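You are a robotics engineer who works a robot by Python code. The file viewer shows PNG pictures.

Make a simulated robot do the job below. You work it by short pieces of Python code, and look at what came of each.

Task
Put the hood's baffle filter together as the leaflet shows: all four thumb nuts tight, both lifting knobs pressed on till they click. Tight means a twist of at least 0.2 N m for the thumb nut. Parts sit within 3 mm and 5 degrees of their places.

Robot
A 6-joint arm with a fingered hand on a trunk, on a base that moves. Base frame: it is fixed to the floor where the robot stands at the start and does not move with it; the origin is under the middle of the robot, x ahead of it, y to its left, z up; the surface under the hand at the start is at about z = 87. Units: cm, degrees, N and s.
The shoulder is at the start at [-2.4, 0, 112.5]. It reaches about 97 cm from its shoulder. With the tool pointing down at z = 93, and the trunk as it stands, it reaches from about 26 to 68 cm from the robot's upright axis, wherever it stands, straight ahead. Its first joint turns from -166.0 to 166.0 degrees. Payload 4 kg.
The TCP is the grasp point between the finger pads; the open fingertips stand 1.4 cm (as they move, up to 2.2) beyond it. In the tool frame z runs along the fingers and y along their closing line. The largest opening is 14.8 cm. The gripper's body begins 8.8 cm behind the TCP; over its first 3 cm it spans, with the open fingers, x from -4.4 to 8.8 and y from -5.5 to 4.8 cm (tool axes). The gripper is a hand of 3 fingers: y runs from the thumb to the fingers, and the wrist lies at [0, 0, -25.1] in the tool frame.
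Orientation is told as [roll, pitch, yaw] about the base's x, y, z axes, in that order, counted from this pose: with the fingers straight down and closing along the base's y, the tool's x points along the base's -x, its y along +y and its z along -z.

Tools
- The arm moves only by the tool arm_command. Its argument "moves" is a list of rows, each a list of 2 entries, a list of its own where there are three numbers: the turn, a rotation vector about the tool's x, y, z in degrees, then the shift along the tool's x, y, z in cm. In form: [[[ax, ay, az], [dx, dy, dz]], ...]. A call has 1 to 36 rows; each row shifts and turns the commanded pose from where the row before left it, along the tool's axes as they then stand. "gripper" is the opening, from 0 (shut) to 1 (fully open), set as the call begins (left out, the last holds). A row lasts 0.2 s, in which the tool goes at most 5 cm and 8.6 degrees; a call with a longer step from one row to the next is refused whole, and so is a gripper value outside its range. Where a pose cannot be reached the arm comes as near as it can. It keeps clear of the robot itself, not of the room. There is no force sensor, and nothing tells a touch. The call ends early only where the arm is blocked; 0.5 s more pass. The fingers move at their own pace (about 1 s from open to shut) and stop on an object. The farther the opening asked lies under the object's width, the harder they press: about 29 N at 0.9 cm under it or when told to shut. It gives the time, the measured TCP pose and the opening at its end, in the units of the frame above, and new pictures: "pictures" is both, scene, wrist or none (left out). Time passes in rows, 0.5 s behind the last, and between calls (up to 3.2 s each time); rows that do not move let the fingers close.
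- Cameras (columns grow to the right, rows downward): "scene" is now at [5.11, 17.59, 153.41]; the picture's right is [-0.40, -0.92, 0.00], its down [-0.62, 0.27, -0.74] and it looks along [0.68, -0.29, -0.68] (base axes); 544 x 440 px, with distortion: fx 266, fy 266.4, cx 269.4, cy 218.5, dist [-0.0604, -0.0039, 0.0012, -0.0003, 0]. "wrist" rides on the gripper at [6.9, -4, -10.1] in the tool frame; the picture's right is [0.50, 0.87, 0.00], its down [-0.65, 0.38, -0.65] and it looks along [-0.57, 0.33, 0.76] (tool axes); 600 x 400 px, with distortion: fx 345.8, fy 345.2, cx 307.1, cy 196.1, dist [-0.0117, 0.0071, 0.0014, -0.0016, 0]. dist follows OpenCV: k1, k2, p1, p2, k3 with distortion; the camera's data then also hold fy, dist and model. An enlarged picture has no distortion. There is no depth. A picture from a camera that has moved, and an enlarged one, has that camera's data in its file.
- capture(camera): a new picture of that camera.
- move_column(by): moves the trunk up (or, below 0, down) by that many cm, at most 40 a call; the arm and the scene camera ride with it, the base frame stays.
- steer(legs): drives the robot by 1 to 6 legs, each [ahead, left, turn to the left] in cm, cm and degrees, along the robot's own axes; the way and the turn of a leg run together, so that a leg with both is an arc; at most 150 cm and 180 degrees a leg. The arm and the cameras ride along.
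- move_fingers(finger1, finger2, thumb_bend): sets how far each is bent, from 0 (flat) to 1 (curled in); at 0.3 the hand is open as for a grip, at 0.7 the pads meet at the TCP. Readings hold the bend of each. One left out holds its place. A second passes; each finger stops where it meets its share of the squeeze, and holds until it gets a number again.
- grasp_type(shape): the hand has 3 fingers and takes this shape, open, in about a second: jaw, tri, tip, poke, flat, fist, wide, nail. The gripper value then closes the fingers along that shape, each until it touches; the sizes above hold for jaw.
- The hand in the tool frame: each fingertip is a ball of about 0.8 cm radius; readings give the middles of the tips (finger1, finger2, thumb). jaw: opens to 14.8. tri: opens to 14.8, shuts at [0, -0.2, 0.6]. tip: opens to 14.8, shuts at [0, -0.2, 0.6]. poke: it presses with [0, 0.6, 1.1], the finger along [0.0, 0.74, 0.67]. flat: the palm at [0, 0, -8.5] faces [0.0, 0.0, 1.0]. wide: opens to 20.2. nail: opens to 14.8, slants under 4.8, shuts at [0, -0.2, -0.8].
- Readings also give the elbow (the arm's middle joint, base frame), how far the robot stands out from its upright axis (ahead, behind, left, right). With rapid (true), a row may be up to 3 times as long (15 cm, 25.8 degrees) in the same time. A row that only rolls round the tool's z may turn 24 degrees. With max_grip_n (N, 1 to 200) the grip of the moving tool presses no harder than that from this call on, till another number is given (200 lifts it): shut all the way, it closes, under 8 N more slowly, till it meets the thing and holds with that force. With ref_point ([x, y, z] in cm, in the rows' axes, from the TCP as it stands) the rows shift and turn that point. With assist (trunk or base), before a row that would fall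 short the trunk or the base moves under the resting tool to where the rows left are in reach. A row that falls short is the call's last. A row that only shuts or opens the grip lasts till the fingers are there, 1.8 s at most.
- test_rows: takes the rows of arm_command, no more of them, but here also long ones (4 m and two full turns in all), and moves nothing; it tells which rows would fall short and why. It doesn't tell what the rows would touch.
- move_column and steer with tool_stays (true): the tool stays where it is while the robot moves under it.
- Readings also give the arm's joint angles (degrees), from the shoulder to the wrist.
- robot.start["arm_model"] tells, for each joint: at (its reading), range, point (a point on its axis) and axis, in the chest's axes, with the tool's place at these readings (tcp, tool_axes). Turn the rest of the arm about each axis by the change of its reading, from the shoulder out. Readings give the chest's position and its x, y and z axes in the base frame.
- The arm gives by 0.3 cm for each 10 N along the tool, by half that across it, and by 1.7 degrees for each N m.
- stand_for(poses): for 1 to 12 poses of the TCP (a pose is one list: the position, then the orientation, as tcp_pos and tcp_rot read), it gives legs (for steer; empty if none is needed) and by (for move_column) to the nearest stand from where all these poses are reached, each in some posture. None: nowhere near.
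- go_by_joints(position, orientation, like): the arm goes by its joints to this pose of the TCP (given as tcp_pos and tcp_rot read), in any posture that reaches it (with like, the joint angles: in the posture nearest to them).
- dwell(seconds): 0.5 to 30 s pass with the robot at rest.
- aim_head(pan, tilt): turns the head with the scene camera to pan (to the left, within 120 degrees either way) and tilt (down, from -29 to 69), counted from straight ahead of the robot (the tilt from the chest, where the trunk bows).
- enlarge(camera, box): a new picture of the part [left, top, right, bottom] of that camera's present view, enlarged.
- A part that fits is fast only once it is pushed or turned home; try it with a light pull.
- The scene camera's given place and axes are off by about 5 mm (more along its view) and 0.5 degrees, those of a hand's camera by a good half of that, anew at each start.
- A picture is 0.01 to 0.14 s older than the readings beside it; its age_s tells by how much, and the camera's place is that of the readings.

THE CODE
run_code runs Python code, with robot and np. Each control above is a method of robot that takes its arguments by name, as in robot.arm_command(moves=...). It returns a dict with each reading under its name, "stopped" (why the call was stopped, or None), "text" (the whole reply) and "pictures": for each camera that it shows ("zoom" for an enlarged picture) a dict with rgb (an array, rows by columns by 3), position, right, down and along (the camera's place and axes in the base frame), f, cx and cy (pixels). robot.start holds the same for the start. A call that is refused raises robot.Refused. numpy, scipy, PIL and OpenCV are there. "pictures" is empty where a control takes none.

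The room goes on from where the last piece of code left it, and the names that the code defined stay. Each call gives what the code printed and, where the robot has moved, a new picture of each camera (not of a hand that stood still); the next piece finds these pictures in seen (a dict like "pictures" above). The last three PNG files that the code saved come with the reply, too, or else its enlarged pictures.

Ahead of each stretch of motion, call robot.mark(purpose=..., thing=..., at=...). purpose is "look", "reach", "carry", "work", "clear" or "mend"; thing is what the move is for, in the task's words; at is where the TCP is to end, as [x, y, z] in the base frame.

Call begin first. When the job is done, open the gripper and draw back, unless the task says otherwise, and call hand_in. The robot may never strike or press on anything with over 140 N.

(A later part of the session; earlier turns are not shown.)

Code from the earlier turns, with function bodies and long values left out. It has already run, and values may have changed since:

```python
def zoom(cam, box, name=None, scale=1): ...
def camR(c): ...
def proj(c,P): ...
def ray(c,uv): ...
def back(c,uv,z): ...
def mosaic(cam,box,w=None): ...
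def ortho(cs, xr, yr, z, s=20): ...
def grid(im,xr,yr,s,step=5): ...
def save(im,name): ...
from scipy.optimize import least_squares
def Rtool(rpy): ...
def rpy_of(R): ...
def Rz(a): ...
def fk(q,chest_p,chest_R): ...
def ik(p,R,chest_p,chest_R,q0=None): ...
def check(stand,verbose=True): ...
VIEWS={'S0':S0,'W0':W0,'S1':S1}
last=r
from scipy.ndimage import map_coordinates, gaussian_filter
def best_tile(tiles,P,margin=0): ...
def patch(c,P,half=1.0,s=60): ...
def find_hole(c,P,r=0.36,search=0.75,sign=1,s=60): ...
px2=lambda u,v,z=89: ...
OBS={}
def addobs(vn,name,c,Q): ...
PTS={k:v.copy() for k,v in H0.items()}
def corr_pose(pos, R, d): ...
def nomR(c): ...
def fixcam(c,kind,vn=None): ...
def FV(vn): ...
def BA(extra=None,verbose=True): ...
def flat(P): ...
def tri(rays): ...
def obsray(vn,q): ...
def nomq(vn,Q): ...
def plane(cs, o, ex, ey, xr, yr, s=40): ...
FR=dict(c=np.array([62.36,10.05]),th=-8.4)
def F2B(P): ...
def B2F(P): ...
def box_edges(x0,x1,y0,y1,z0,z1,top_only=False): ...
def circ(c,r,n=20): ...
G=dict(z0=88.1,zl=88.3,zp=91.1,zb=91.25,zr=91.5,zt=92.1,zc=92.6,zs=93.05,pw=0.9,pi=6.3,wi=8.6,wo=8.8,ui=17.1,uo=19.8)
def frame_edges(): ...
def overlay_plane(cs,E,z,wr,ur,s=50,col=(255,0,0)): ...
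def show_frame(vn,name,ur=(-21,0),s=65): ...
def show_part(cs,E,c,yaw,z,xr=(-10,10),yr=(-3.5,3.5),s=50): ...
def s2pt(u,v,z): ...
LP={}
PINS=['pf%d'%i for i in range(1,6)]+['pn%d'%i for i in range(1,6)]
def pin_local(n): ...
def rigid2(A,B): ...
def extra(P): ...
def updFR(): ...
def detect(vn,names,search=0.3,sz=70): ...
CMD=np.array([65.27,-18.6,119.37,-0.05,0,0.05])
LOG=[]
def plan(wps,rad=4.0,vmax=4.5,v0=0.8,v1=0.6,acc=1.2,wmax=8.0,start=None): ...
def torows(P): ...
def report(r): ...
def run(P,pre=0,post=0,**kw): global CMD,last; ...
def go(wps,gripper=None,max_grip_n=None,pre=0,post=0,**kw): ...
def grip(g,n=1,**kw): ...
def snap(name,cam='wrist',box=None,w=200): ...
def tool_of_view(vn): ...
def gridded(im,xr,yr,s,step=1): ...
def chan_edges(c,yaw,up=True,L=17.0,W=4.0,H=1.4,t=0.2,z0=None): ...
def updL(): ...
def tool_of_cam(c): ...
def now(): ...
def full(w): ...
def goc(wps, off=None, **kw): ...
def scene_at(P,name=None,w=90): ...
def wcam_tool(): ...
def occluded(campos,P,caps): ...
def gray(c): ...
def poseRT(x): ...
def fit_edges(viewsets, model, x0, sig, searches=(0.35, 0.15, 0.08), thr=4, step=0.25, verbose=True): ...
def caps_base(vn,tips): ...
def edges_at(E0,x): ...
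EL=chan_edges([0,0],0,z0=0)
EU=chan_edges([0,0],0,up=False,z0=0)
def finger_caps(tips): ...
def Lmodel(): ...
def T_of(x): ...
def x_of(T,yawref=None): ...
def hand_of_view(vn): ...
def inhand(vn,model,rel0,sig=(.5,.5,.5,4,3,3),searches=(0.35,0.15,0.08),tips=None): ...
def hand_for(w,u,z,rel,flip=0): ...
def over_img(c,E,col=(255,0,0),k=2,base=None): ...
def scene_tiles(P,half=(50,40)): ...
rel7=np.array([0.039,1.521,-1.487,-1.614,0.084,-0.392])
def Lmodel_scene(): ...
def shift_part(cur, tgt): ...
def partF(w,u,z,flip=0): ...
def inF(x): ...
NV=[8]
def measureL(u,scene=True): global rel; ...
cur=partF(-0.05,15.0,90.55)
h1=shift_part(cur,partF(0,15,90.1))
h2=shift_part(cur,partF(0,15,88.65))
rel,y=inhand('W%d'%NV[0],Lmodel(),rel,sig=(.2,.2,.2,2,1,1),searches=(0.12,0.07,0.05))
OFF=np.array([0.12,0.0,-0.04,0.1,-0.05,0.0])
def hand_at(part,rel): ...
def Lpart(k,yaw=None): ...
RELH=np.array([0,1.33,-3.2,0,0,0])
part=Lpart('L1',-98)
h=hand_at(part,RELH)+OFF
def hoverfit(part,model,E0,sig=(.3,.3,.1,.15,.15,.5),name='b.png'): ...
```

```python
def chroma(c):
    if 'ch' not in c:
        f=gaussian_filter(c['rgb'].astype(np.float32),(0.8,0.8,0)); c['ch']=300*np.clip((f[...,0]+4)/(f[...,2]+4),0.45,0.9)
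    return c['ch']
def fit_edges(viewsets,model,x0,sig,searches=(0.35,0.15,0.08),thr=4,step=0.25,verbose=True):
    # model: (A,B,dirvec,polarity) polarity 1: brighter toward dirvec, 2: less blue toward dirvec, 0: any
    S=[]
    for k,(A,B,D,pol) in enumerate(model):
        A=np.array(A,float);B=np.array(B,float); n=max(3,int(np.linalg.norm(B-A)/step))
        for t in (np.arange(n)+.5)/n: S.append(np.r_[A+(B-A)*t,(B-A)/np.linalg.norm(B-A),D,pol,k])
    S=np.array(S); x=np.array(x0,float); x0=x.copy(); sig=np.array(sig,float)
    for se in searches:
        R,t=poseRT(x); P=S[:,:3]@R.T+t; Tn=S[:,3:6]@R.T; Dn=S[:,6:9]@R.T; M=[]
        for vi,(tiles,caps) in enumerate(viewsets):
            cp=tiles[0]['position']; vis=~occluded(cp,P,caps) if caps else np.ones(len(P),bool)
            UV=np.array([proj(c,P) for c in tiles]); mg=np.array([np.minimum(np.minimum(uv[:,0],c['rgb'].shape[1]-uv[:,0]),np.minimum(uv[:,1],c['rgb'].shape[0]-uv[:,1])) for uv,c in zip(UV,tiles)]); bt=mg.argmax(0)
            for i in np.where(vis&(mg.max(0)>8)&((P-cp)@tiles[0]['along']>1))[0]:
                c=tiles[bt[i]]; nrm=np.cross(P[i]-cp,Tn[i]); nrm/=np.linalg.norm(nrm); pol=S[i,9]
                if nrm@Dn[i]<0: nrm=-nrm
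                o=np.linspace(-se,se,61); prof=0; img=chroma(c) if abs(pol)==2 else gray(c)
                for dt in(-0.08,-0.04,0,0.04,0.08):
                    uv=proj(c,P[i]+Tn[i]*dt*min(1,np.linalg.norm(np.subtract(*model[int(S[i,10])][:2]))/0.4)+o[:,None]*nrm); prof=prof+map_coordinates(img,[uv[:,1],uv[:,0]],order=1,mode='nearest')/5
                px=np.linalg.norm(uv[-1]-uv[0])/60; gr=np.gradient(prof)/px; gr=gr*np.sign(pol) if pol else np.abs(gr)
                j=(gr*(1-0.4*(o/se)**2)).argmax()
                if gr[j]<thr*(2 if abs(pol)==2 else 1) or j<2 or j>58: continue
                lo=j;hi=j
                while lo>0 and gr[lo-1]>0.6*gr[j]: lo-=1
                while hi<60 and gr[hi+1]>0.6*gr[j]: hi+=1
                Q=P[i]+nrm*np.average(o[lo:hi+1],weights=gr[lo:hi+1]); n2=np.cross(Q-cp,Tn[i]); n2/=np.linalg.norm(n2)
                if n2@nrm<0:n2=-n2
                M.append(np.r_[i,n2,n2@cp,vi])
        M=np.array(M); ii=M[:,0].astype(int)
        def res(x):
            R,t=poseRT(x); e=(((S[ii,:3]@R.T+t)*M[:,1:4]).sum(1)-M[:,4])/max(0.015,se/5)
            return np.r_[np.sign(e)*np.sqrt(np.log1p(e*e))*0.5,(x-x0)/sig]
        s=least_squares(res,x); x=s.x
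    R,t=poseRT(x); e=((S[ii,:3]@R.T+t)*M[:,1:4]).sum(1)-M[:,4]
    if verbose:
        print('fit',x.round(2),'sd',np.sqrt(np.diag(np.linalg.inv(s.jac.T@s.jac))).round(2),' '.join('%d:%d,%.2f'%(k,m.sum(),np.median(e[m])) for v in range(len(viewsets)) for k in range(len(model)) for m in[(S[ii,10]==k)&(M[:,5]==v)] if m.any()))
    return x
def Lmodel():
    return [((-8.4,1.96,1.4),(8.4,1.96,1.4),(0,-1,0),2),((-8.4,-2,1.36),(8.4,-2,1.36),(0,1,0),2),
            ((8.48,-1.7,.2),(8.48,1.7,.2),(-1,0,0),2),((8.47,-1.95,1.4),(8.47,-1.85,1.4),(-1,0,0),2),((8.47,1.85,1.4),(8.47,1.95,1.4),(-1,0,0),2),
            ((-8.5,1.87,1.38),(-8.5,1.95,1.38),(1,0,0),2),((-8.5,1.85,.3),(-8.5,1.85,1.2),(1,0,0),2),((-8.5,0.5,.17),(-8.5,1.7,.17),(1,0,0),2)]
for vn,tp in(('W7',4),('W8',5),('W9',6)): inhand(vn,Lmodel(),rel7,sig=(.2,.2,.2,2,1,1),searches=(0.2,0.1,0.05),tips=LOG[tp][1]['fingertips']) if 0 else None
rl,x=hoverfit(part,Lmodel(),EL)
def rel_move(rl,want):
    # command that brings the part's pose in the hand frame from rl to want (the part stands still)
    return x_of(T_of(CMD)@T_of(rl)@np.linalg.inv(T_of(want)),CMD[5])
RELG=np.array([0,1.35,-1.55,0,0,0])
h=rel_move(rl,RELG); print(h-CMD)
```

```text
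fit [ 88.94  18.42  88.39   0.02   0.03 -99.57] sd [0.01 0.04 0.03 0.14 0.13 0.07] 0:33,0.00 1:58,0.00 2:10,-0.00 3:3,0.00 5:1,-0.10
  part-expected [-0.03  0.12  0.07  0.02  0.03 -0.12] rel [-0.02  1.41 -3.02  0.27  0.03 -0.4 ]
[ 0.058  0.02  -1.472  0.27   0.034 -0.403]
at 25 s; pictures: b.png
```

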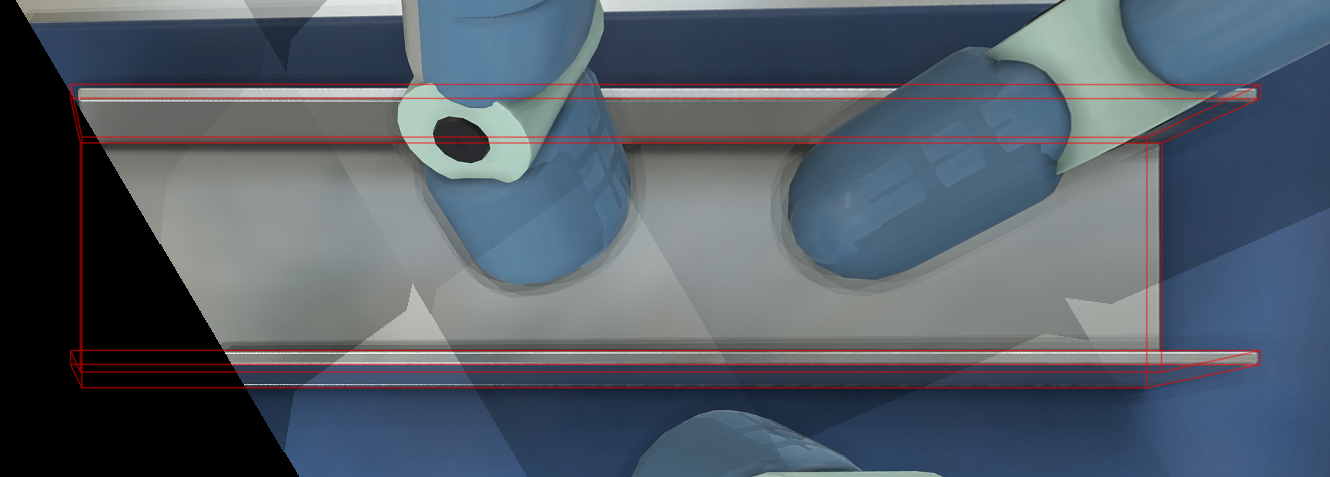

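```python
def Lmodel():
    return [((-8.4,1.985,1.4),(8.4,1.985,1.4),(0,-1,0),2),((-8.4,-2.015,1.36),(8.4,-2.015,1.36),(0,1,0),2),
            ((8.5,-1.7,.2),(8.5,1.7,.2),(-1,0,0),2),((8.5,-1.95,1.4),(8.5,-1.85,1.4),(-1,0,0),2),((8.5,1.85,1.4),(8.5,1.95,1.4),(-1,0,0),2),
            ((-8.5,1.87,1.38),(-8.5,1.95,1.38),(1,0,0),2),((-8.5,1.85,.3),(-8.5,1.85,1.2),(1,0,0),2),((-8.5,0.5,.17),(-8.5,1.7,.17),(1,0,0),2)]
rl,x=hoverfit(part,Lmodel(),EL)
h=rel_move(rl,RELG); print(h-CMD)
assert -1.75<h[2]-CMD[2]<-1.4
r=go([h],vmax=0.5,v0=0.4,v1=0.25)
NV[0]+=1; w='W%d'%NV[0]; snap(w,w=150); rl,y=inhand(w,Lmodel(),RELG,sig=(.3,.3,.2,.5,.5,1),searches=(0.25,0.1,0.05))
```

```text
fit [ 88.97  18.32  88.29  -0.03  -0.01 -99.57] sd [0.01 0.02 0.02 0.14 0.11 0.07] 0:32,-0.00 1:58,-0.00 2:10,0.00 3:3,0.00 5:3,0.00
  part-expected [-0.    0.03 -0.03 -0.03 -0.01 -0.12] rel [ 0.07  1.45 -3.12  0.22 -0.01 -0.4 ]
[ 0.083 -0.075 -1.572  0.223 -0.005 -0.405]
t 26.3 cmd [ 87.86  18.44  89.91   0.32  -0.05 -99.85] err [-0.01 -0.03 -0.06 -0.02 -0.15  0.15] grip 3.12 bend [0.62, 0.62, 0.61] tips [[1.92, 1.08, 0.49], [-2.04, 1.04, 0.56], [0.07, -2.34, 0.46]] q [-19.2, 58.2, 0.0, 47.1, -3.1, 67.3, 30.0] 
fit [ 89.01  18.23  88.26   0.1   -0.12 -99.62] sd [0.02 0.02 0.02 0.28 0.18 0.09] 0:35,-0.00 1:59,-0.00 2:10,0.00 3:3,0.00 5:3,0.00 6:1,0.00
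  in hand [-0.042  1.35  -1.652 -0.347 -0.017  0.039]
at 26 s; pictures: scene, wrist, b.png
```

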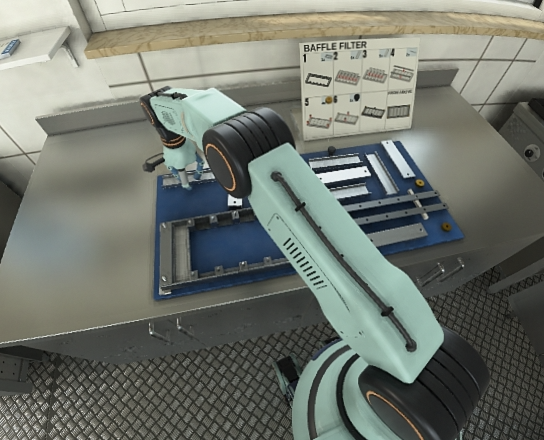

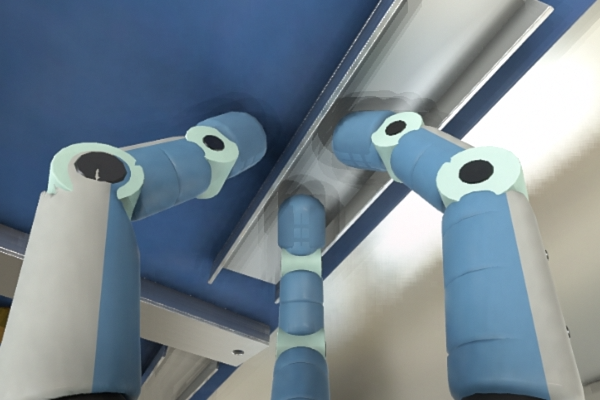

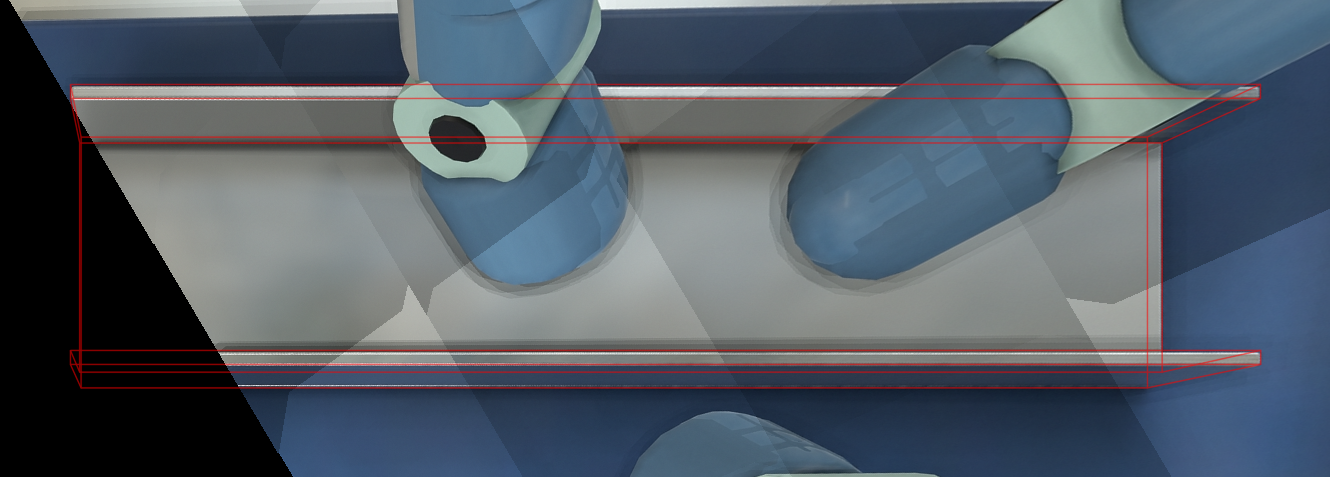

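```python
def closeL(rl):
    global rel
    want=rl.copy(); want[1]=1.45; want[2]=-1.54
    h=rel_move(rl,want)
    run(np.array([CMD,h]),post=3,gripper=0,max_grip_n=7)
    NV[0]+=1; w='W%d'%NV[0]; snap(w,w=150); rel,y=inhand(w,Lmodel(),want,sig=(.3,.3,.2,1,1,2),searches=(0.3,0.12,0.05))
    assert 0.3<last['grip_width']<0.65 and abs(rel[2]+1.53)<0.15 and abs(rel[5])<2.5, rel
closeL(rl)
def carryL(u,flip=0,zc=94.6):
    rr=rel+np.array([0,0.05,0.04,-1.2,0,0])
    h=hand_at(partF(0,u,91.85,flip),rr)+OFF
    robot.mark(purpose='carry',thing='lower baffle',at=list(h[:3]-[0,0,3.2]))
    up=CMD.copy(); up[2]=zc+1.5+0.8; hi=h.copy(); hi[2]=zc+1.5
    go([up,hi,h],rad=[2.5,1.8],pre=1,max_grip_n=18,v0=0.5,v1=0.4)
    return rr
rel=carryL(9)
ys=measureL(9)
```

```text
t 27.5 cmd [ 87.76  18.46  89.8    0.32  -0.05 -99.85] err [-0.11 -0.07  0.16 -0.02 -0.15  0.15] grip 0.25 bend [0.7, 0.69, 0.69] tips [[0.69, 0.41, 0.6], [-0.79, 0.47, 0.6], [-0.02, -1.22, 0.72]] q [-19.3, 58.0, 0.0, 47.6, -3.1, 67.0, 30.1] 
fit [ 89.01  18.25  88.25  -0.11  -0.09 -99.62] sd [0.02 0.01 0.02 0.32 0.2  0.1 ] 0:32,-0.00 1:49,0.00 2:10,0.00 3:3,-0.00 5:3,-0.00 6:3,0.00
  in hand [ 0.016  1.555 -1.643 -0.51   0.04   0.206]
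Traceback (most recent call last):
  File "code39", line 9, in <module>
    closeL(rl)
    ~~~~~~^^^^
  File "code39", line 8, in closeL
    assert 0.3<last['grip_width']<0.65 and abs(rel[2]+1.53)<0.15 and abs(rel[5])<2.5, rel
           ^^^^^^^^^^^^^^^^^^^^^^^^^^^^^^^^^^^^^^^^^^^^^^^^^^^^^^^^^^^^^^^^^^^^^^^^^
AssertionError: [ 0.016  1.555 -1.643 -0.51   0.04   0.206]
at 27 s; pictures: scene, wrist, 514_zoom.png, 515_zoom.png, 516_zoom.png
```

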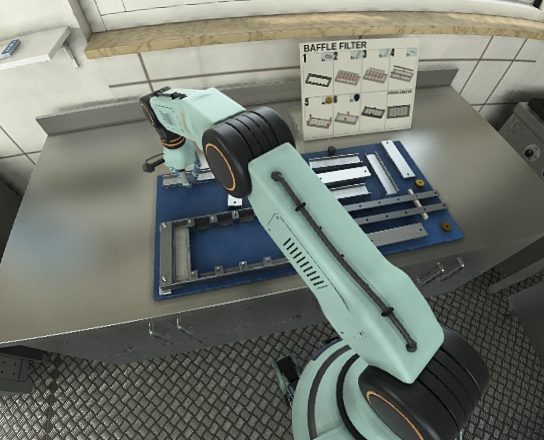

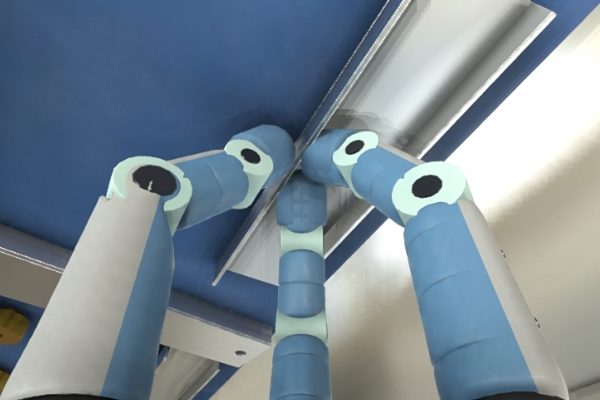

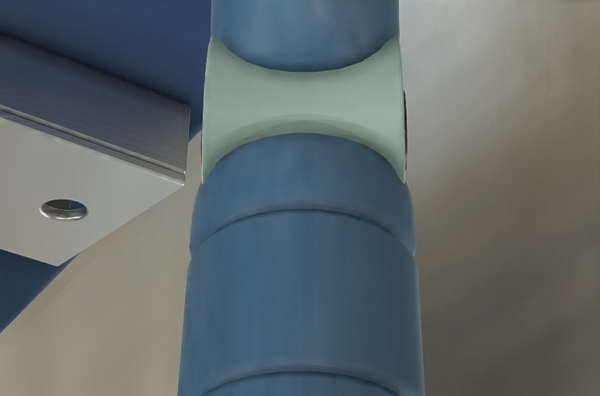

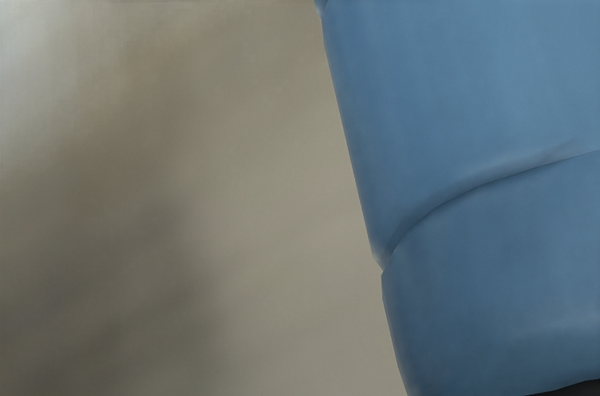

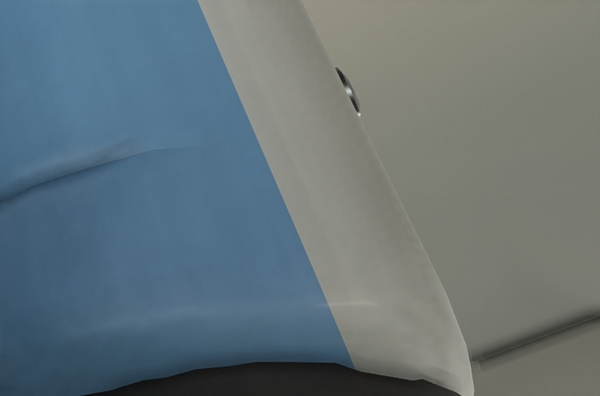

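```python
def carryL(u,flip=0,zc=94.6,sgn=1):
    rr=rel+np.array([0,0.0,0.04,-1.2*sgn,0,0])
    h=hand_at(partF(0,u,91.85,flip),rr)+OFF
    robot.mark(purpose='carry',thing='lower baffle',at=list(h[:3]-[0,0,3.2]))
    up=CMD.copy(); up[2]=zc+1.5+0.8; hi=h.copy(); hi[2]=zc+1.5
    go([up,hi,h],rad=[2.5,1.8],pre=2,max_grip_n=18,v0=0.5,v1=0.4)
    return rr
def measureL(u,scene=True):
    global rel
    NV[0]+=1; w='W%d'%NV[0]; s='S%d'%NV[0]
    snap(w,w=150); rel,y=inhand(w,Lmodel(),rel,sig=(.2,.2,.2,2,1,1),searches=(0.2,0.1,0.05))
    save(show_part(FV(w),edges_at(EL,y),y[:2],y[5],y[2]+1.4,s=70,xr=(-9.5,9.5),yr=(-3.6,3.2)),'b.png')
    y2=x_of(T_of(np.r_[last['tcp_pos'],last['tcp_rot']])@T_of(rel),y[5]); ym=(y+y2)/2
    print('wrist',inF(y).round(2),'tcp',inF(y2).round(2))
    if not scene: return ym
    VIEWS[s]=scene_tiles(F2B([-4,u,91]),(44,30)); detect(s,PINS); dd=[]
    for n in PINS:
        if (s,n) in OBS:
            p,d=obsray(s,OBS[(s,n)]); dd.append(p+d*(PTS[n][2]-p[2])/d[2]-PTS[n])
    dd=np.median(dd,0) if dd else np.zeros(3)
    k=180*round((ym[5]-FR['th'])/180); y0=x_of(T_of(ym)@T_of([0,0,0,0,0,-k]),FR['th'])
    ys=fit_edges([(FV(s),None)],Lmodel_scene(),y0,[.5,.5,.01,.03,.03,.12],searches=(0.2,0.1,0.08),thr=2)
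    save(overlay_plane(FV(s),np.vstack([frame_edges(),edges_at(EL,ys)]),91.2,(-10,-2),(u-6,u+6),90),'a.png')
    ys[:3]-=dd; print('scene',inF(ys).round(2),'pin shift',dd.round(2)); return ys
rel=carryL(9)
ys=measureL(9)
```

```text
t 31.7 cmd [63.43 17.6  93.37  1.81 -0.08 -8.75] err [-0.14 -0.02 -0.05 -0.01  0.38 -0.05] grip 0.17 bend [0.71, 0.71, 0.69] tips [[0.56, 0.38, 0.47], [-0.65, 0.35, 0.51], [0.08, -0.83, 0.48]] q [-27.6, 22.6, 0.0, 112.8, -3.2, 36.9, -51.1] 
fit [63.49 19.4  91.82  0.37  0.17 -9.33] sd [0.03 0.03 0.09 0.72 0.78 0.3 ] 1:31,-0.00 2:9,0.00 3:3,-0.00 5:3,0.00
  in hand [-0.168  1.624 -1.47  -1.451 -0.035 -0.471]
wrist [-0.12  9.21 91.82  0.37  0.17 -0.79] tcp [-0.21  9.05 91.9   0.35  0.28 -0.73]
fit [63.57 19.46 91.86  0.36  0.22 -9.29] sd [0.01 0.01 0.01 0.03 0.03 0.09] 0:23,-0.01 1:23,-0.00 2:23,-0.01 3:23,-0.00 4:13,0.00 5:3,-0.02 6:3,-0.01
scene [-0.07  9.26 91.86  0.36  0.22 -0.74] pin shift [0.03 0.02 0.  ]
at 32 s; pictures: scene, wrist, b.png, a.png
```

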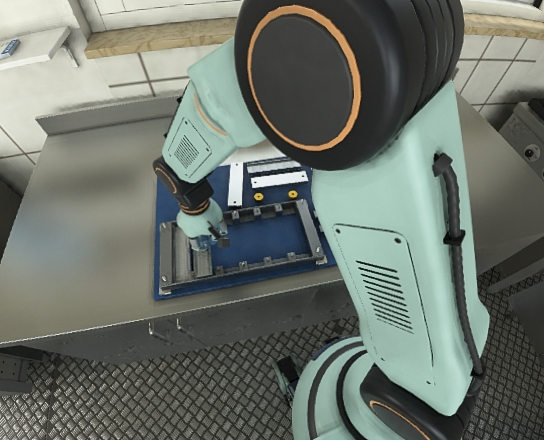

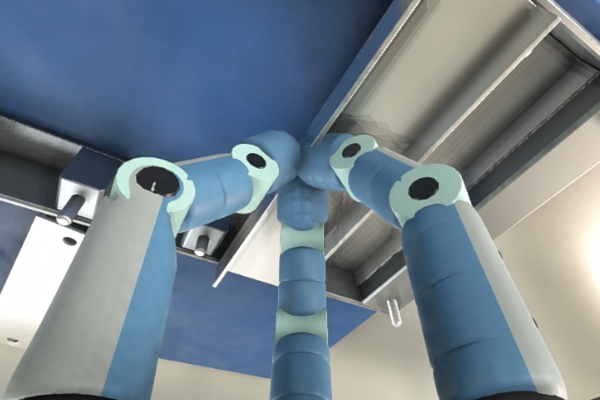

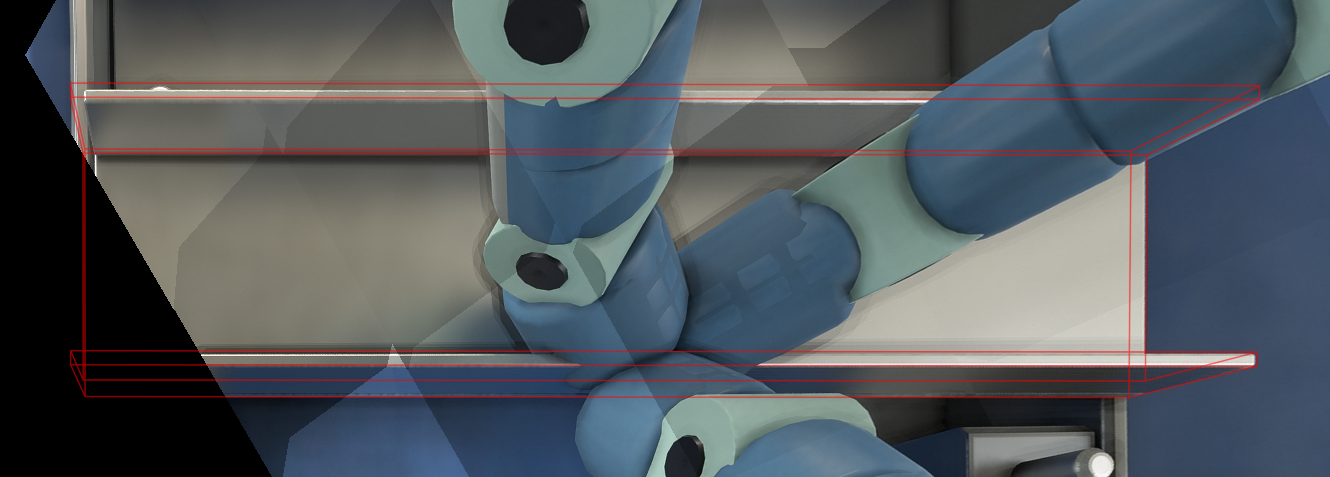

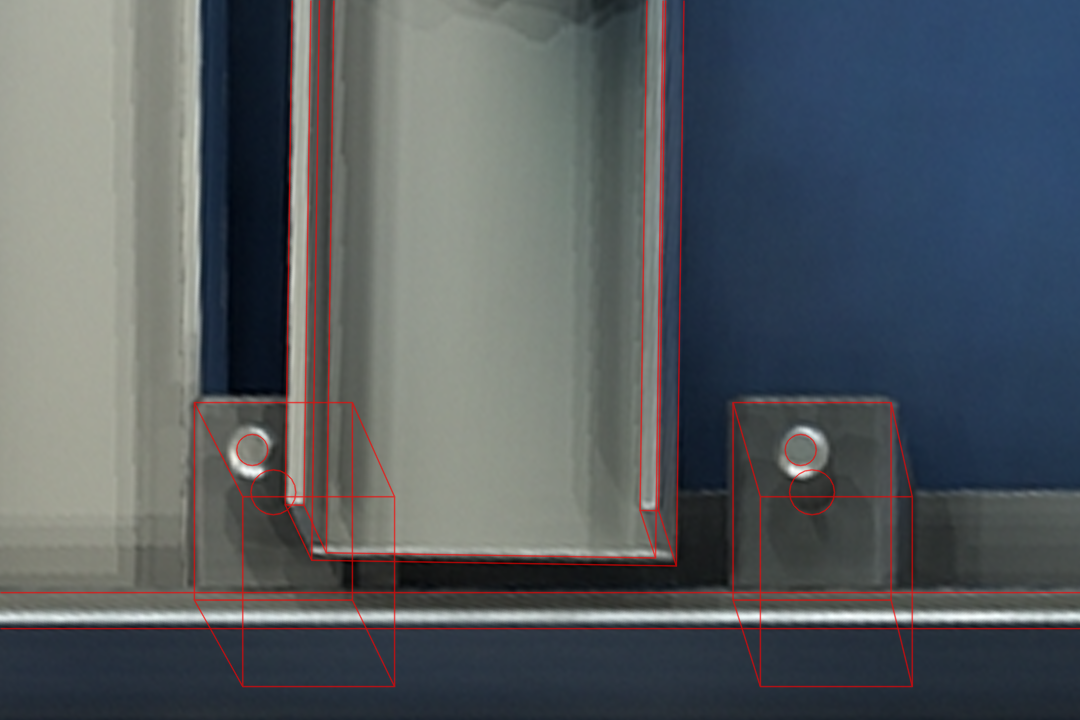

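```python
def Lmodel2():
    return [((-8.4,1.96,1.4),(8.4,1.96,1.4),(0,-1,0),1),((-8.4,-2.015,1.36),(8.4,-2.015,1.36),(0,1,0),2),((-8.4,1.82,1.38),(8.4,1.82,1.38),(0,1,0),1),
            ((8.48,-1.7,.2),(8.48,1.7,.2),(-1,0,0),1),((8.47,-1.95,1.4),(8.47,-1.85,1.4),(-1,0,0),1),((-8.49,1.87,1.38),(-8.49,1.95,1.38),(1,0,0),1),((-8.5,1.85,.3),(-8.5,1.85,1.2),(1,0,0),0),((3,-1.8,1.38),(8.3,-1.8,1.38),(0,-1,0),1)][:-1]
def measureL(u,scene=True):
    global rel
    NV[0]+=1; w='W%d'%NV[0]; s='S%d'%NV[0]
    snap(w,w=150); rel,y=inhand(w,Lmodel2(),rel,sig=(.05,.2,.05,1.5,.3,1),searches=(0.15,0.08,0.05))
    save(show_part(FV(w),edges_at(EL,y),y[:2],y[5],y[2]+1.4,s=70,xr=(-9.5,9.5),yr=(-3.6,3.2)),'b.png')
    y2=x_of(T_of(np.r_[last['tcp_pos'],last['tcp_rot']])@T_of(rel),y[5]); ym=(y+y2)/2
    print('wrist',inF(y).round(2),'tcp',inF(y2).round(2))
    if not scene: return ym
    VIEWS[s]=scene_tiles(F2B([-4,u,91]),(44,30)); detect(s,PINS); dd=[]
    for n in PINS:
        if (s,n) in OBS:
            p,d=obsray(s,OBS[(s,n)]); dd.append(p+d*(PTS[n][2]-p[2])/d[2]-PTS[n])
    dd=np.median(dd,0) if dd else np.zeros(3)
    k=180*round((ym[5]-FR['th'])/180); y0=x_of(T_of(ym)@T_of([0,0,0,0,0,-k]),FR['th'])
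    ys=fit_edges([(FV(s),None)],Lmodel_scene(),y0,[.5,.5,.01,.03,.03,.12],searches=(0.2,0.1,0.08),thr=2)
    save(overlay_plane(FV(s),np.vstack([frame_edges(),edges_at(EL,ys)]),91.2,(-10,-2),(u-6,u+6),90),'a.png')
    ys[:3]-=dd; print('scene',inF(ys).round(2),'pin shift',dd.round(2)); return ys
rel=np.array([0.016,1.62,-1.6,-1.5,0,-0.4])
ys=measureL(9)
h=shift_part(ys,partF(0,9,91.4)); print(h-CMD)
assert np.abs(h-CMD)[:2].max()<0.4
r=go([h],vmax=0.3,v0=0.3,v1=0.2)
ys=measureL(9)
```

```text
fit [63.65 19.41 91.71  0.17  0.28 -9.31] sd [0.01 0.02 0.02 0.29 0.16 0.1 ] 0:33,-0.00 1:30,0.00 2:32,-0.01 3:9,-0.00 4:3,0.00 5:3,-0.00 6:3,0.01
  in hand [-0.003  1.652 -1.579 -1.651  0.079 -0.446]
wrist [ 0.05  9.24 91.71  0.17  0.28 -0.76] tcp [-0.04  9.08 91.79  0.15  0.39 -0.7 ]
fit [63.61 19.47 91.75  0.16  0.34 -9.26] sd [0.01 0.01 0.01 0.03 0.03 0.09] 0:23,-0.01 1:23,-0.01 2:23,-0.01 3:23,-0.01 4:13,0.00 5:3,-0.01 6:3,-0.02
scene [-0.04  9.28 91.75  0.16  0.34 -0.72] pin shift [0.03 0.02 0.  ]
[ 0.009 -0.276 -0.348 -0.163 -0.336  0.718]
t 32.5 cmd [63.44 17.32 93.02  1.65 -0.42 -8.04] err [-0.03  0.04 -0.23 -0.05  0.02  0.04] grip 0.17 bend [0.71, 0.71, 0.69] tips [[0.56, 0.38, 0.47], [-0.65, 0.35, 0.51], [0.08, -0.83, 0.48]] q [-27.5, 22.7, 0.0, 113.4, -3.9, 35.9, -51.5] 
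fit [63.65 19.18 91.41 -0.03 -0.17 -8.42] sd [0.01 0.02 0.02 0.29 0.17 0.1 ] 0:33,-0.00 1:30,0.00 2:32,-0.01 3:9,-0.00 4:3,0.00 5:3,-0.00 6:3,0.01
  in hand [-0.002  1.648 -1.576 -1.723  0.139 -0.431]
wrist [ 0.08  9.02 91.41 -0.03 -0.17  0.13] tcp [ 0.11  8.87 91.26 -0.12 -0.25  0.12]
fit [63.69 19.24 91.34 -0.07 -0.21 -8.42] sd [0.01 0.01 0.01 0.03 0.03 0.08] 0:23,0.00 1:23,-0.01 2:23,0.00 3:23,-0.01 4:13,0.00 5:3,-0.01 6:3,-0.01
scene [ 0.09  9.06 91.34 -0.07 -0.21  0.13] pin shift [0.02 0.01 0.  ]
at 32 s; pictures: scene, wrist, b.png, a.png
```

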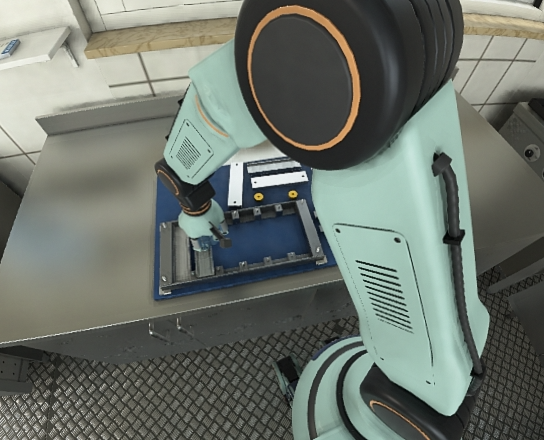

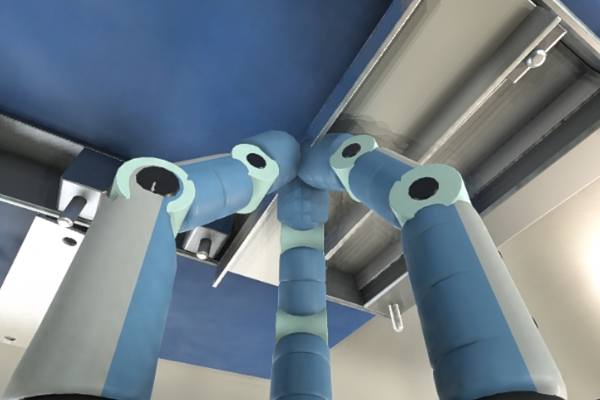

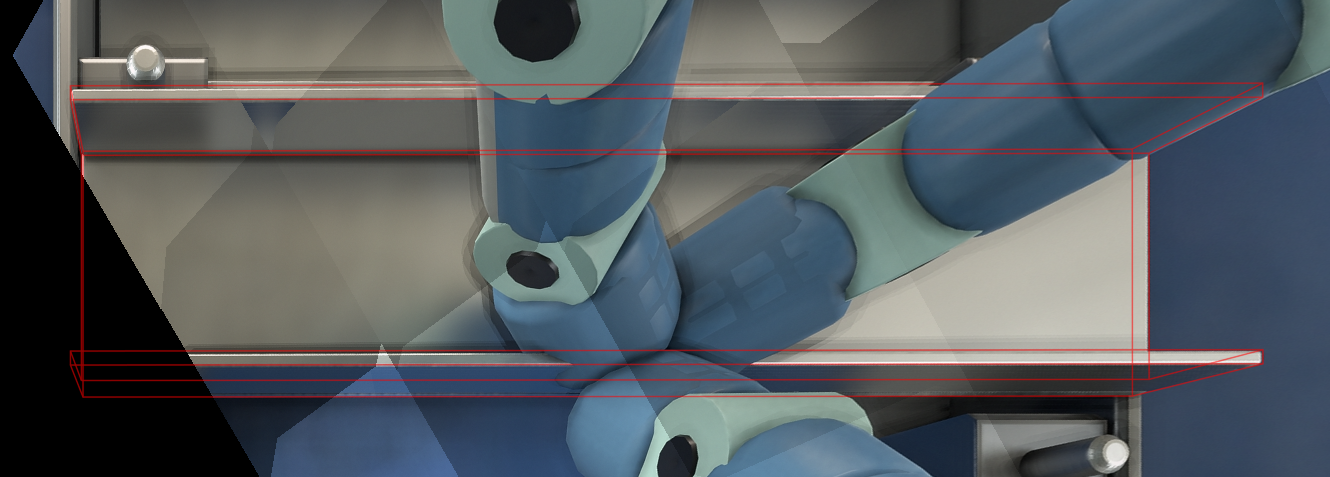

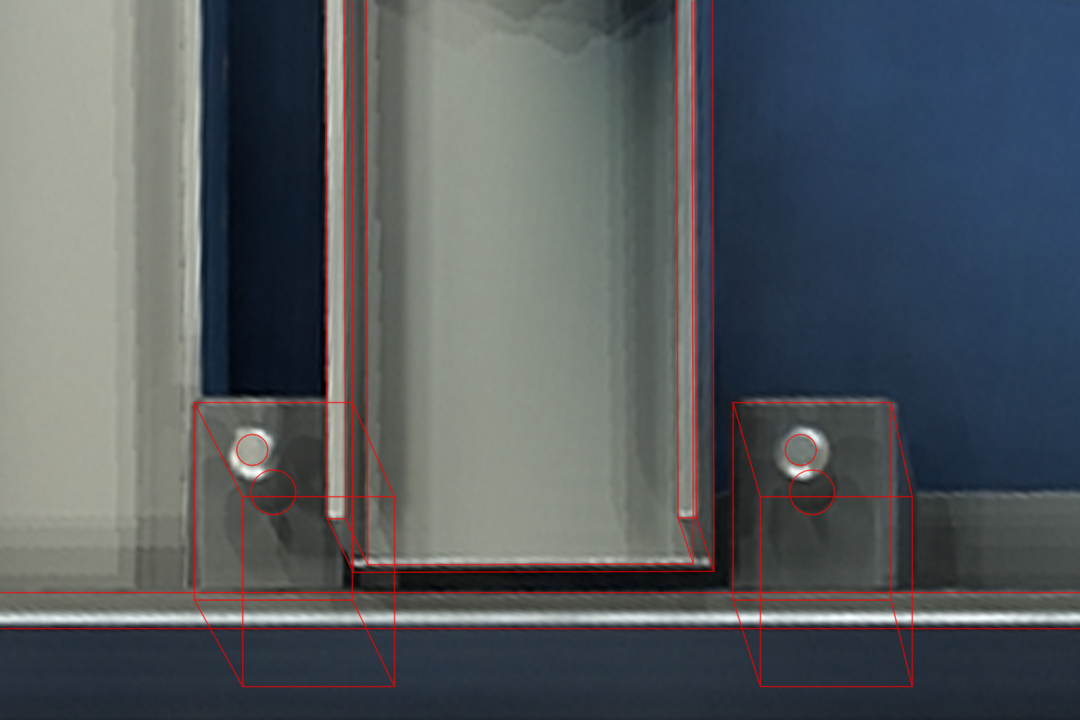

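```python
def seatL(ys,u,zs=88.66):
    global rel
    f=inF(ys); d=np.r_[Rz(FR['th'])@[-f[0]*0.7,(u-f[1])*0.8,0],0,0,-f[5]*0.6]; c0=CMD.copy(); r0=rel.copy()
    go([c0+d+[0,0,-0.2,0,0,0],c0+d+[0,0,90.5-f[2],0,0,0]],vmax=0.35,v0=0.25,v1=0.25,rad=0.1)
    NV[0]+=1; w='W%d'%NV[0]; snap(w,w=150); rel,y=inhand(w,Lmodel2(),rel,sig=(.1,.1,.15,1.5,1,1),searches=(0.15,0.08,0.05)); print(inF(y).round(2))
    assert abs(rel[2]-r0[2])<0.12 and abs(rel[4]-r0[4])<1.3 and abs(rel[3]-r0[3])<2.5 and y[2]<90.75,'caught?'
    go([c0+d+[0,0,zs-f[2],0,0,0]],vmax=0.5,v0=0.3,v1=0.15)
    showseat(u)
def showseat(u,name='a.png'):
    save(overlay_plane([fixcam(c,'S','S2') for c in scene_tiles(F2B([-2,u,91]),(44,40))],np.vstack([frame_edges(),edges_at(EL,partF(0,u,88.62))]),91.2,(-10,2),(u-8,u+8),70),name)
seatL(ys,9)
```

```text
t 33.3 cmd [63.37 17.28 92.18  1.65 -0.42 -8.11] err [-0.04  0.08 -0.12  0.05  0.12  0.11] grip 0.17 bend [0.71, 0.71, 0.69] tips [[0.56, 0.38, 0.47], [-0.65, 0.35, 0.51], [0.08, -0.83, 0.48]] q [-27.4, 23.6, 0.0, 113.8, -4.0, 34.7, -51.5] 
fit [63.49 19.32 90.47 -0.12 -0.1  -8.5 ] sd [0.01 0.02 0.02 0.35 0.23 0.15] 0:33,-0.00 1:26,0.00 2:32,-0.01 3:9,-0.00 4:3,0.00 5:3,-0.00 6:2,0.00
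  in hand [ 0.004  1.642 -1.571 -1.819  0.08  -0.54 ]
[-0.1   9.13 90.47 -0.12 -0.1   0.04]
t 34.4 cmd [63.37 17.28 90.34  1.65 -0.42 -8.11] err [0.01 0.07 0.01 0.05 0.12 0.11] grip 0.17 bend [0.71, 0.71, 0.69] tips [[0.56, 0.38, 0.47], [-0.65, 0.35, 0.51], [0.08, -0.83, 0.48]] q [-27.2, 25.7, 0.0, 113.9, -4.2, 32.4, -51.4]
at 34 s; pictures: scene, wrist, a.png
```

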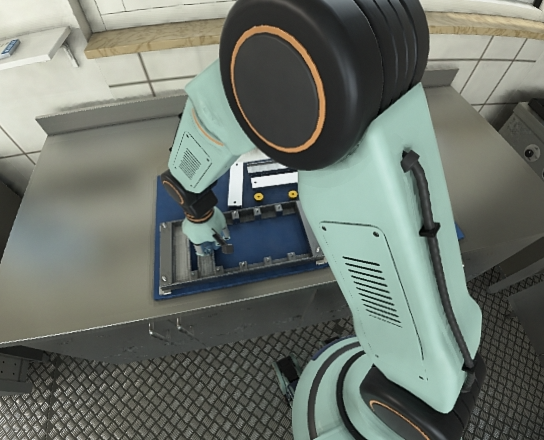

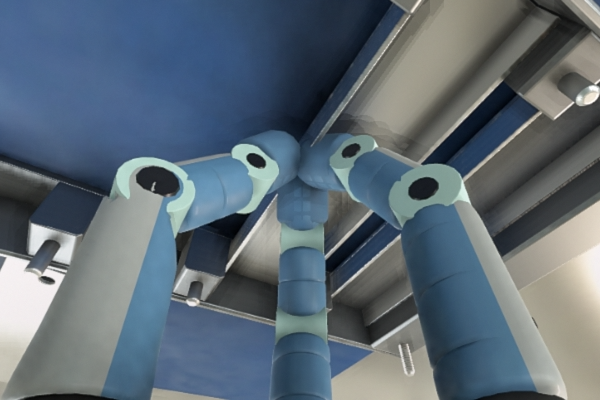

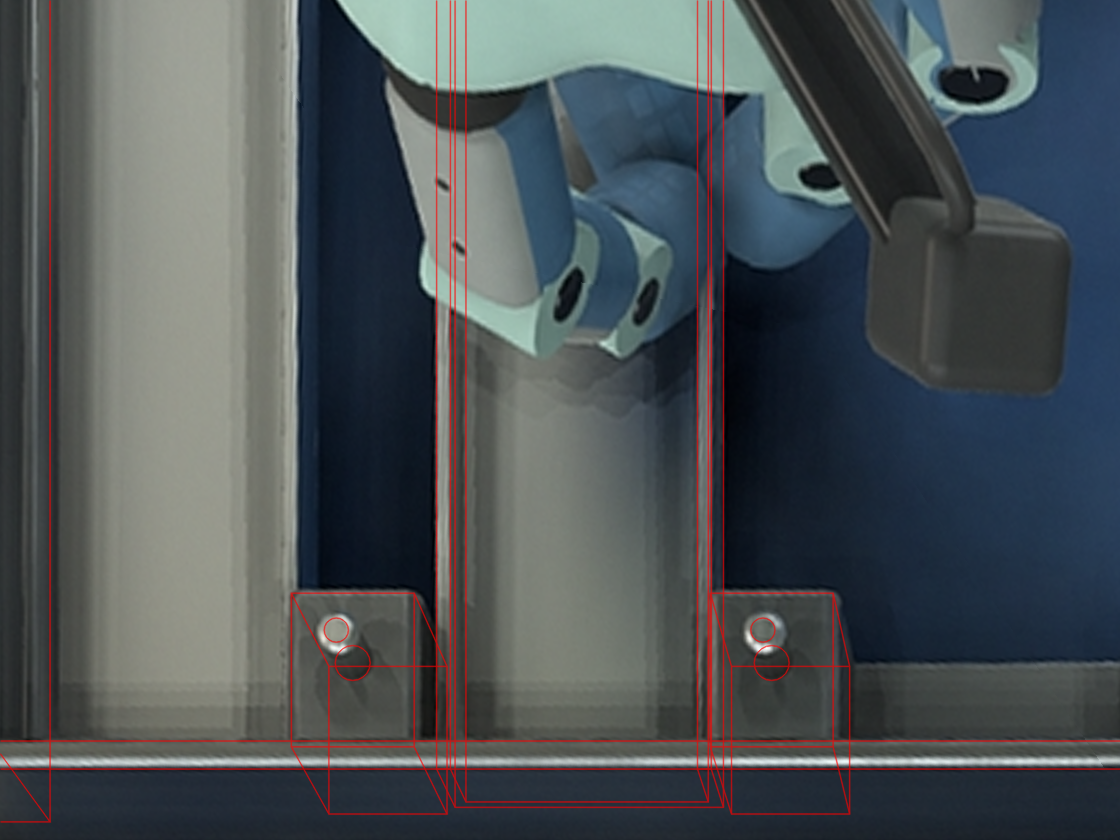

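```python
def leave_to(h,g,thing,zc=96.3,pre=2,g0=None):
    robot.mark(purpose='clear',thing='lower baffle',at=list(CMD[:3]+[0,0,2]))
    up=CMD.copy(); up[2]=zc+0.8; hi=h.copy(); hi[2]=zc
    P=plan([up,hi,h],rad=[2.5,2.5],v0=0.4,v1=0.4)
    run(P[:1],pre=1,gripper=g if g0 is None else g0)
    robot.mark(purpose='reach',thing=thing,at=list(h[:3]-[0,0,1.65]))
    run(P,gripper=g)
part=Lpart('L3',-98); RH=np.array([0,-2.35,-3.2,0,0,0]); h=hand_at(part,RH)+OFF; print(h)
leave_to(h,0.165,'third lower baffle')
def LmodelB():
    return [((-8.4,1.985,1.4),(8.4,1.985,1.4),(0,-1,0),2),((-8.4,-2.015,1.37),(8.4,-2.015,1.37),(0,1,0),2),
            ((8.5,-1.7,.2),(8.5,1.7,.2),(-1,0,0),2),((8.5,-1.95,1.4),(8.5,-1.85,1.4),(-1,0,0),2),((8.5,1.85,1.4),(8.5,1.95,1.4),(-1,0,0),2)]
rl,x=hoverfit(part,LmodelB(),EL)
showseat(9)
```

```text
[ 87.087  -8.305  91.484   0.1    -0.05  -99.667]
t 35.7 cmd [63.37 17.28 90.34  1.65 -0.42 -8.11] err [ 0.01  0.07  0.03  0.15 -0.08  0.11] grip 2.58 bend [0.64, 0.64, 0.63] tips [[1.7, 1.0, 0.61], [-1.67, 0.99, 0.63], [0.03, -1.98, 0.57]] q [-27.2, 25.7, 0.0, 114.0, -4.2, 32.4, -51.4] 
t 39.5 cmd [ 87.09  -8.31  91.48   0.1   -0.05 -99.67] err [-0.14  0.07 -0.12  0.   -0.05 -0.03] grip 2.56 bend [0.64, 0.63, 0.63] tips [[1.7, 1.0, 0.61], [-1.67, 0.99, 0.63], [0.03, -1.98, 0.57]] q [3.9, 47.6, 0.0, 65.3, 0.4, 59.3, 5.7] 
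fit [ 84.79  -8.02  88.39  -0.     0.   -99.9 ] sd [0.01 0.05 0.03 0.15 0.15 0.07] 0:59,0.00 1:17,0.00 2:10,0.00 4:3,-0.00
  part-expected [ 0.13 -0.11  0.06 -0.    0.   -0.23] rel [ 0.03 -2.24 -3.11 -0.21  0.1  -0.24]
at 40 s; pictures: scene, wrist, b.png, a.png
```

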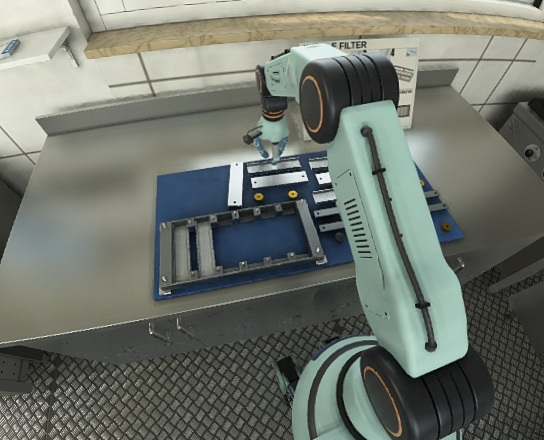

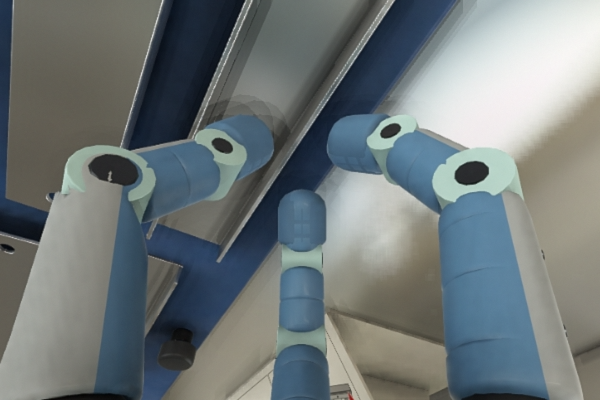

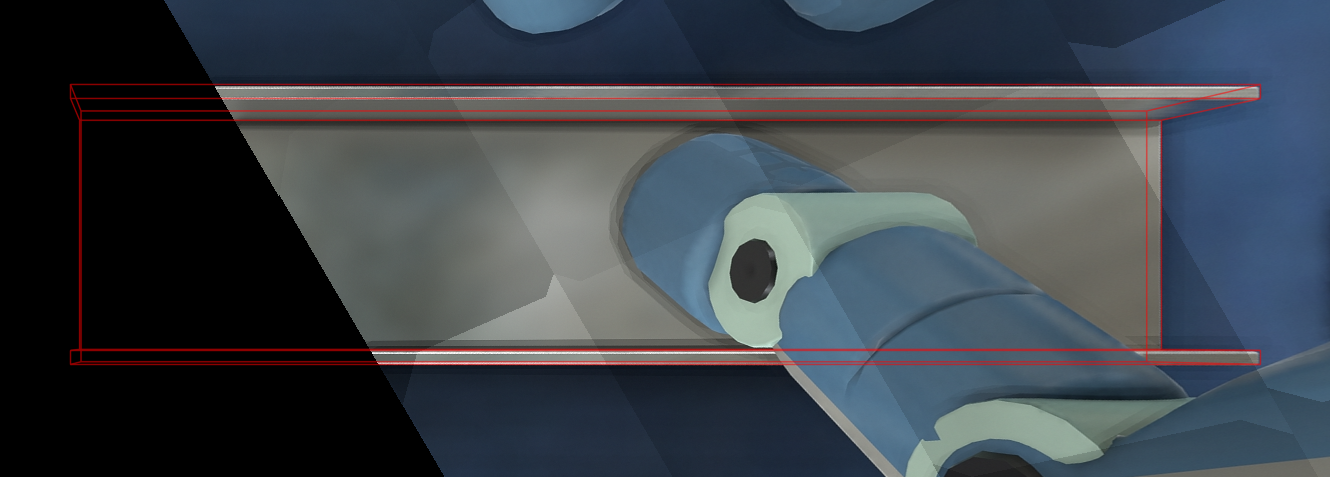

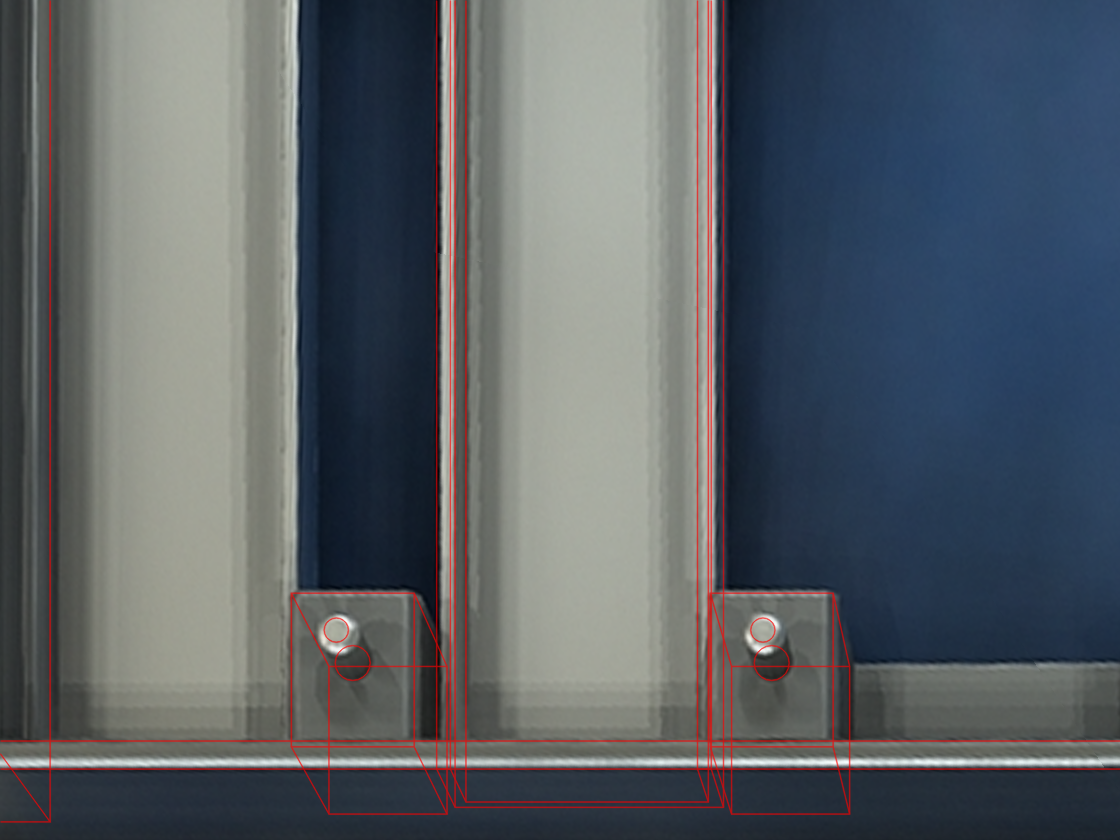

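```python
def down_close(rl,want,model,force=7,ytol=0.35):
    global rel
    h=rel_move(rl,want); print(h-CMD); assert -1.9<h[2]-CMD[2]<-1.2 and np.abs(h-CMD)[:2].max()<0.5
    c0=CMD.copy(); m=h.copy(); m[2]=c0[2]-0.35
    go([m,h],vmax=0.45,v0=0.3,v1=0.2,rad=0.15)
    NV[0]+=1; w='W%d'%NV[0]; snap(w,w=150); r2,y=inhand(w,model,want,sig=(.3,.3,.2,.4,.4,1),searches=(0.3,0.12,0.05))
    assert abs(r2[1]-want[1])<ytol and abs(r2[5])<1.5 and abs(r2[0]-want[0])<0.5 and abs(r2[2]-want[2])<0.17,'moved?'
    run(np.array([CMD]),pre=1,gripper=0,max_grip_n=force)
    NV[0]+=1; w='W%d'%NV[0]; snap(w,w=150); rel,y=inhand(w,model,r2,sig=(.1,.3,.06,.6,.4,2),searches=(0.3,0.12,0.05))
    save(show_part(FV(w),edges_at(EL if model[0][0][2]>1 and len(model)<9 else EU,y),y[:2],y[5],y[2]+1.4,s=70,xr=(-9.5,9.5),yr=(-3.6,3.2)),'b.png')
down_close(rl,np.array([0,-2.3,-1.57,0,0,0]),LmodelB())
```

```text
[ 0.065 -0.056 -1.548 -0.206  0.105 -0.241]
t 40.6 cmd [ 87.15  -8.36  89.94  -0.11   0.05 -99.91] err [-0.01  0.03 -0.03  0.31 -0.15  0.21] grip 2.56 bend [0.64, 0.63, 0.63] tips [[1.7, 1.0, 0.61], [-1.67, 0.99, 0.63], [0.03, -1.98, 0.57]] q [3.9, 49.0, 0.0, 65.2, 0.4, 58.0, 5.6] 
fit [  84.7    -7.91   88.39    0.1    -0.07 -100.03] sd [0.01 0.1  0.03 0.37 0.35 0.13] 0:60,0.00 1:15,0.00 2:8,0.00 4:3,-0.01
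  in hand [ 0.002 -2.341 -1.572 -0.051  0.024 -0.323]
t 42.1 cmd [ 87.15  -8.36  89.94  -0.11   0.05 -99.91] err [-0.04  0.04  0.    0.31 -0.25  0.31] grip 0.19 bend [0.7, 0.7, 0.69] tips [[0.56, 0.56, 0.56], [-0.71, 0.5, 0.64], [0.01, -1.0, 0.65]] q [3.9, 49.0, 0.0, 65.2, 0.4, 58.0, 5.6] 
fit [ 84.82  -7.94  88.41  -0.08  -0.07 -99.79] sd [0.01 0.09 0.03 0.5  0.34 0.12] 0:48,0.00 1:17,-0.00 2:7,0.00 4:3,-0.00
  in hand [ 0.017 -2.194 -1.591 -0.237  0.026 -0.081]
at 42 s; pictures: scene, wrist, b.png
```

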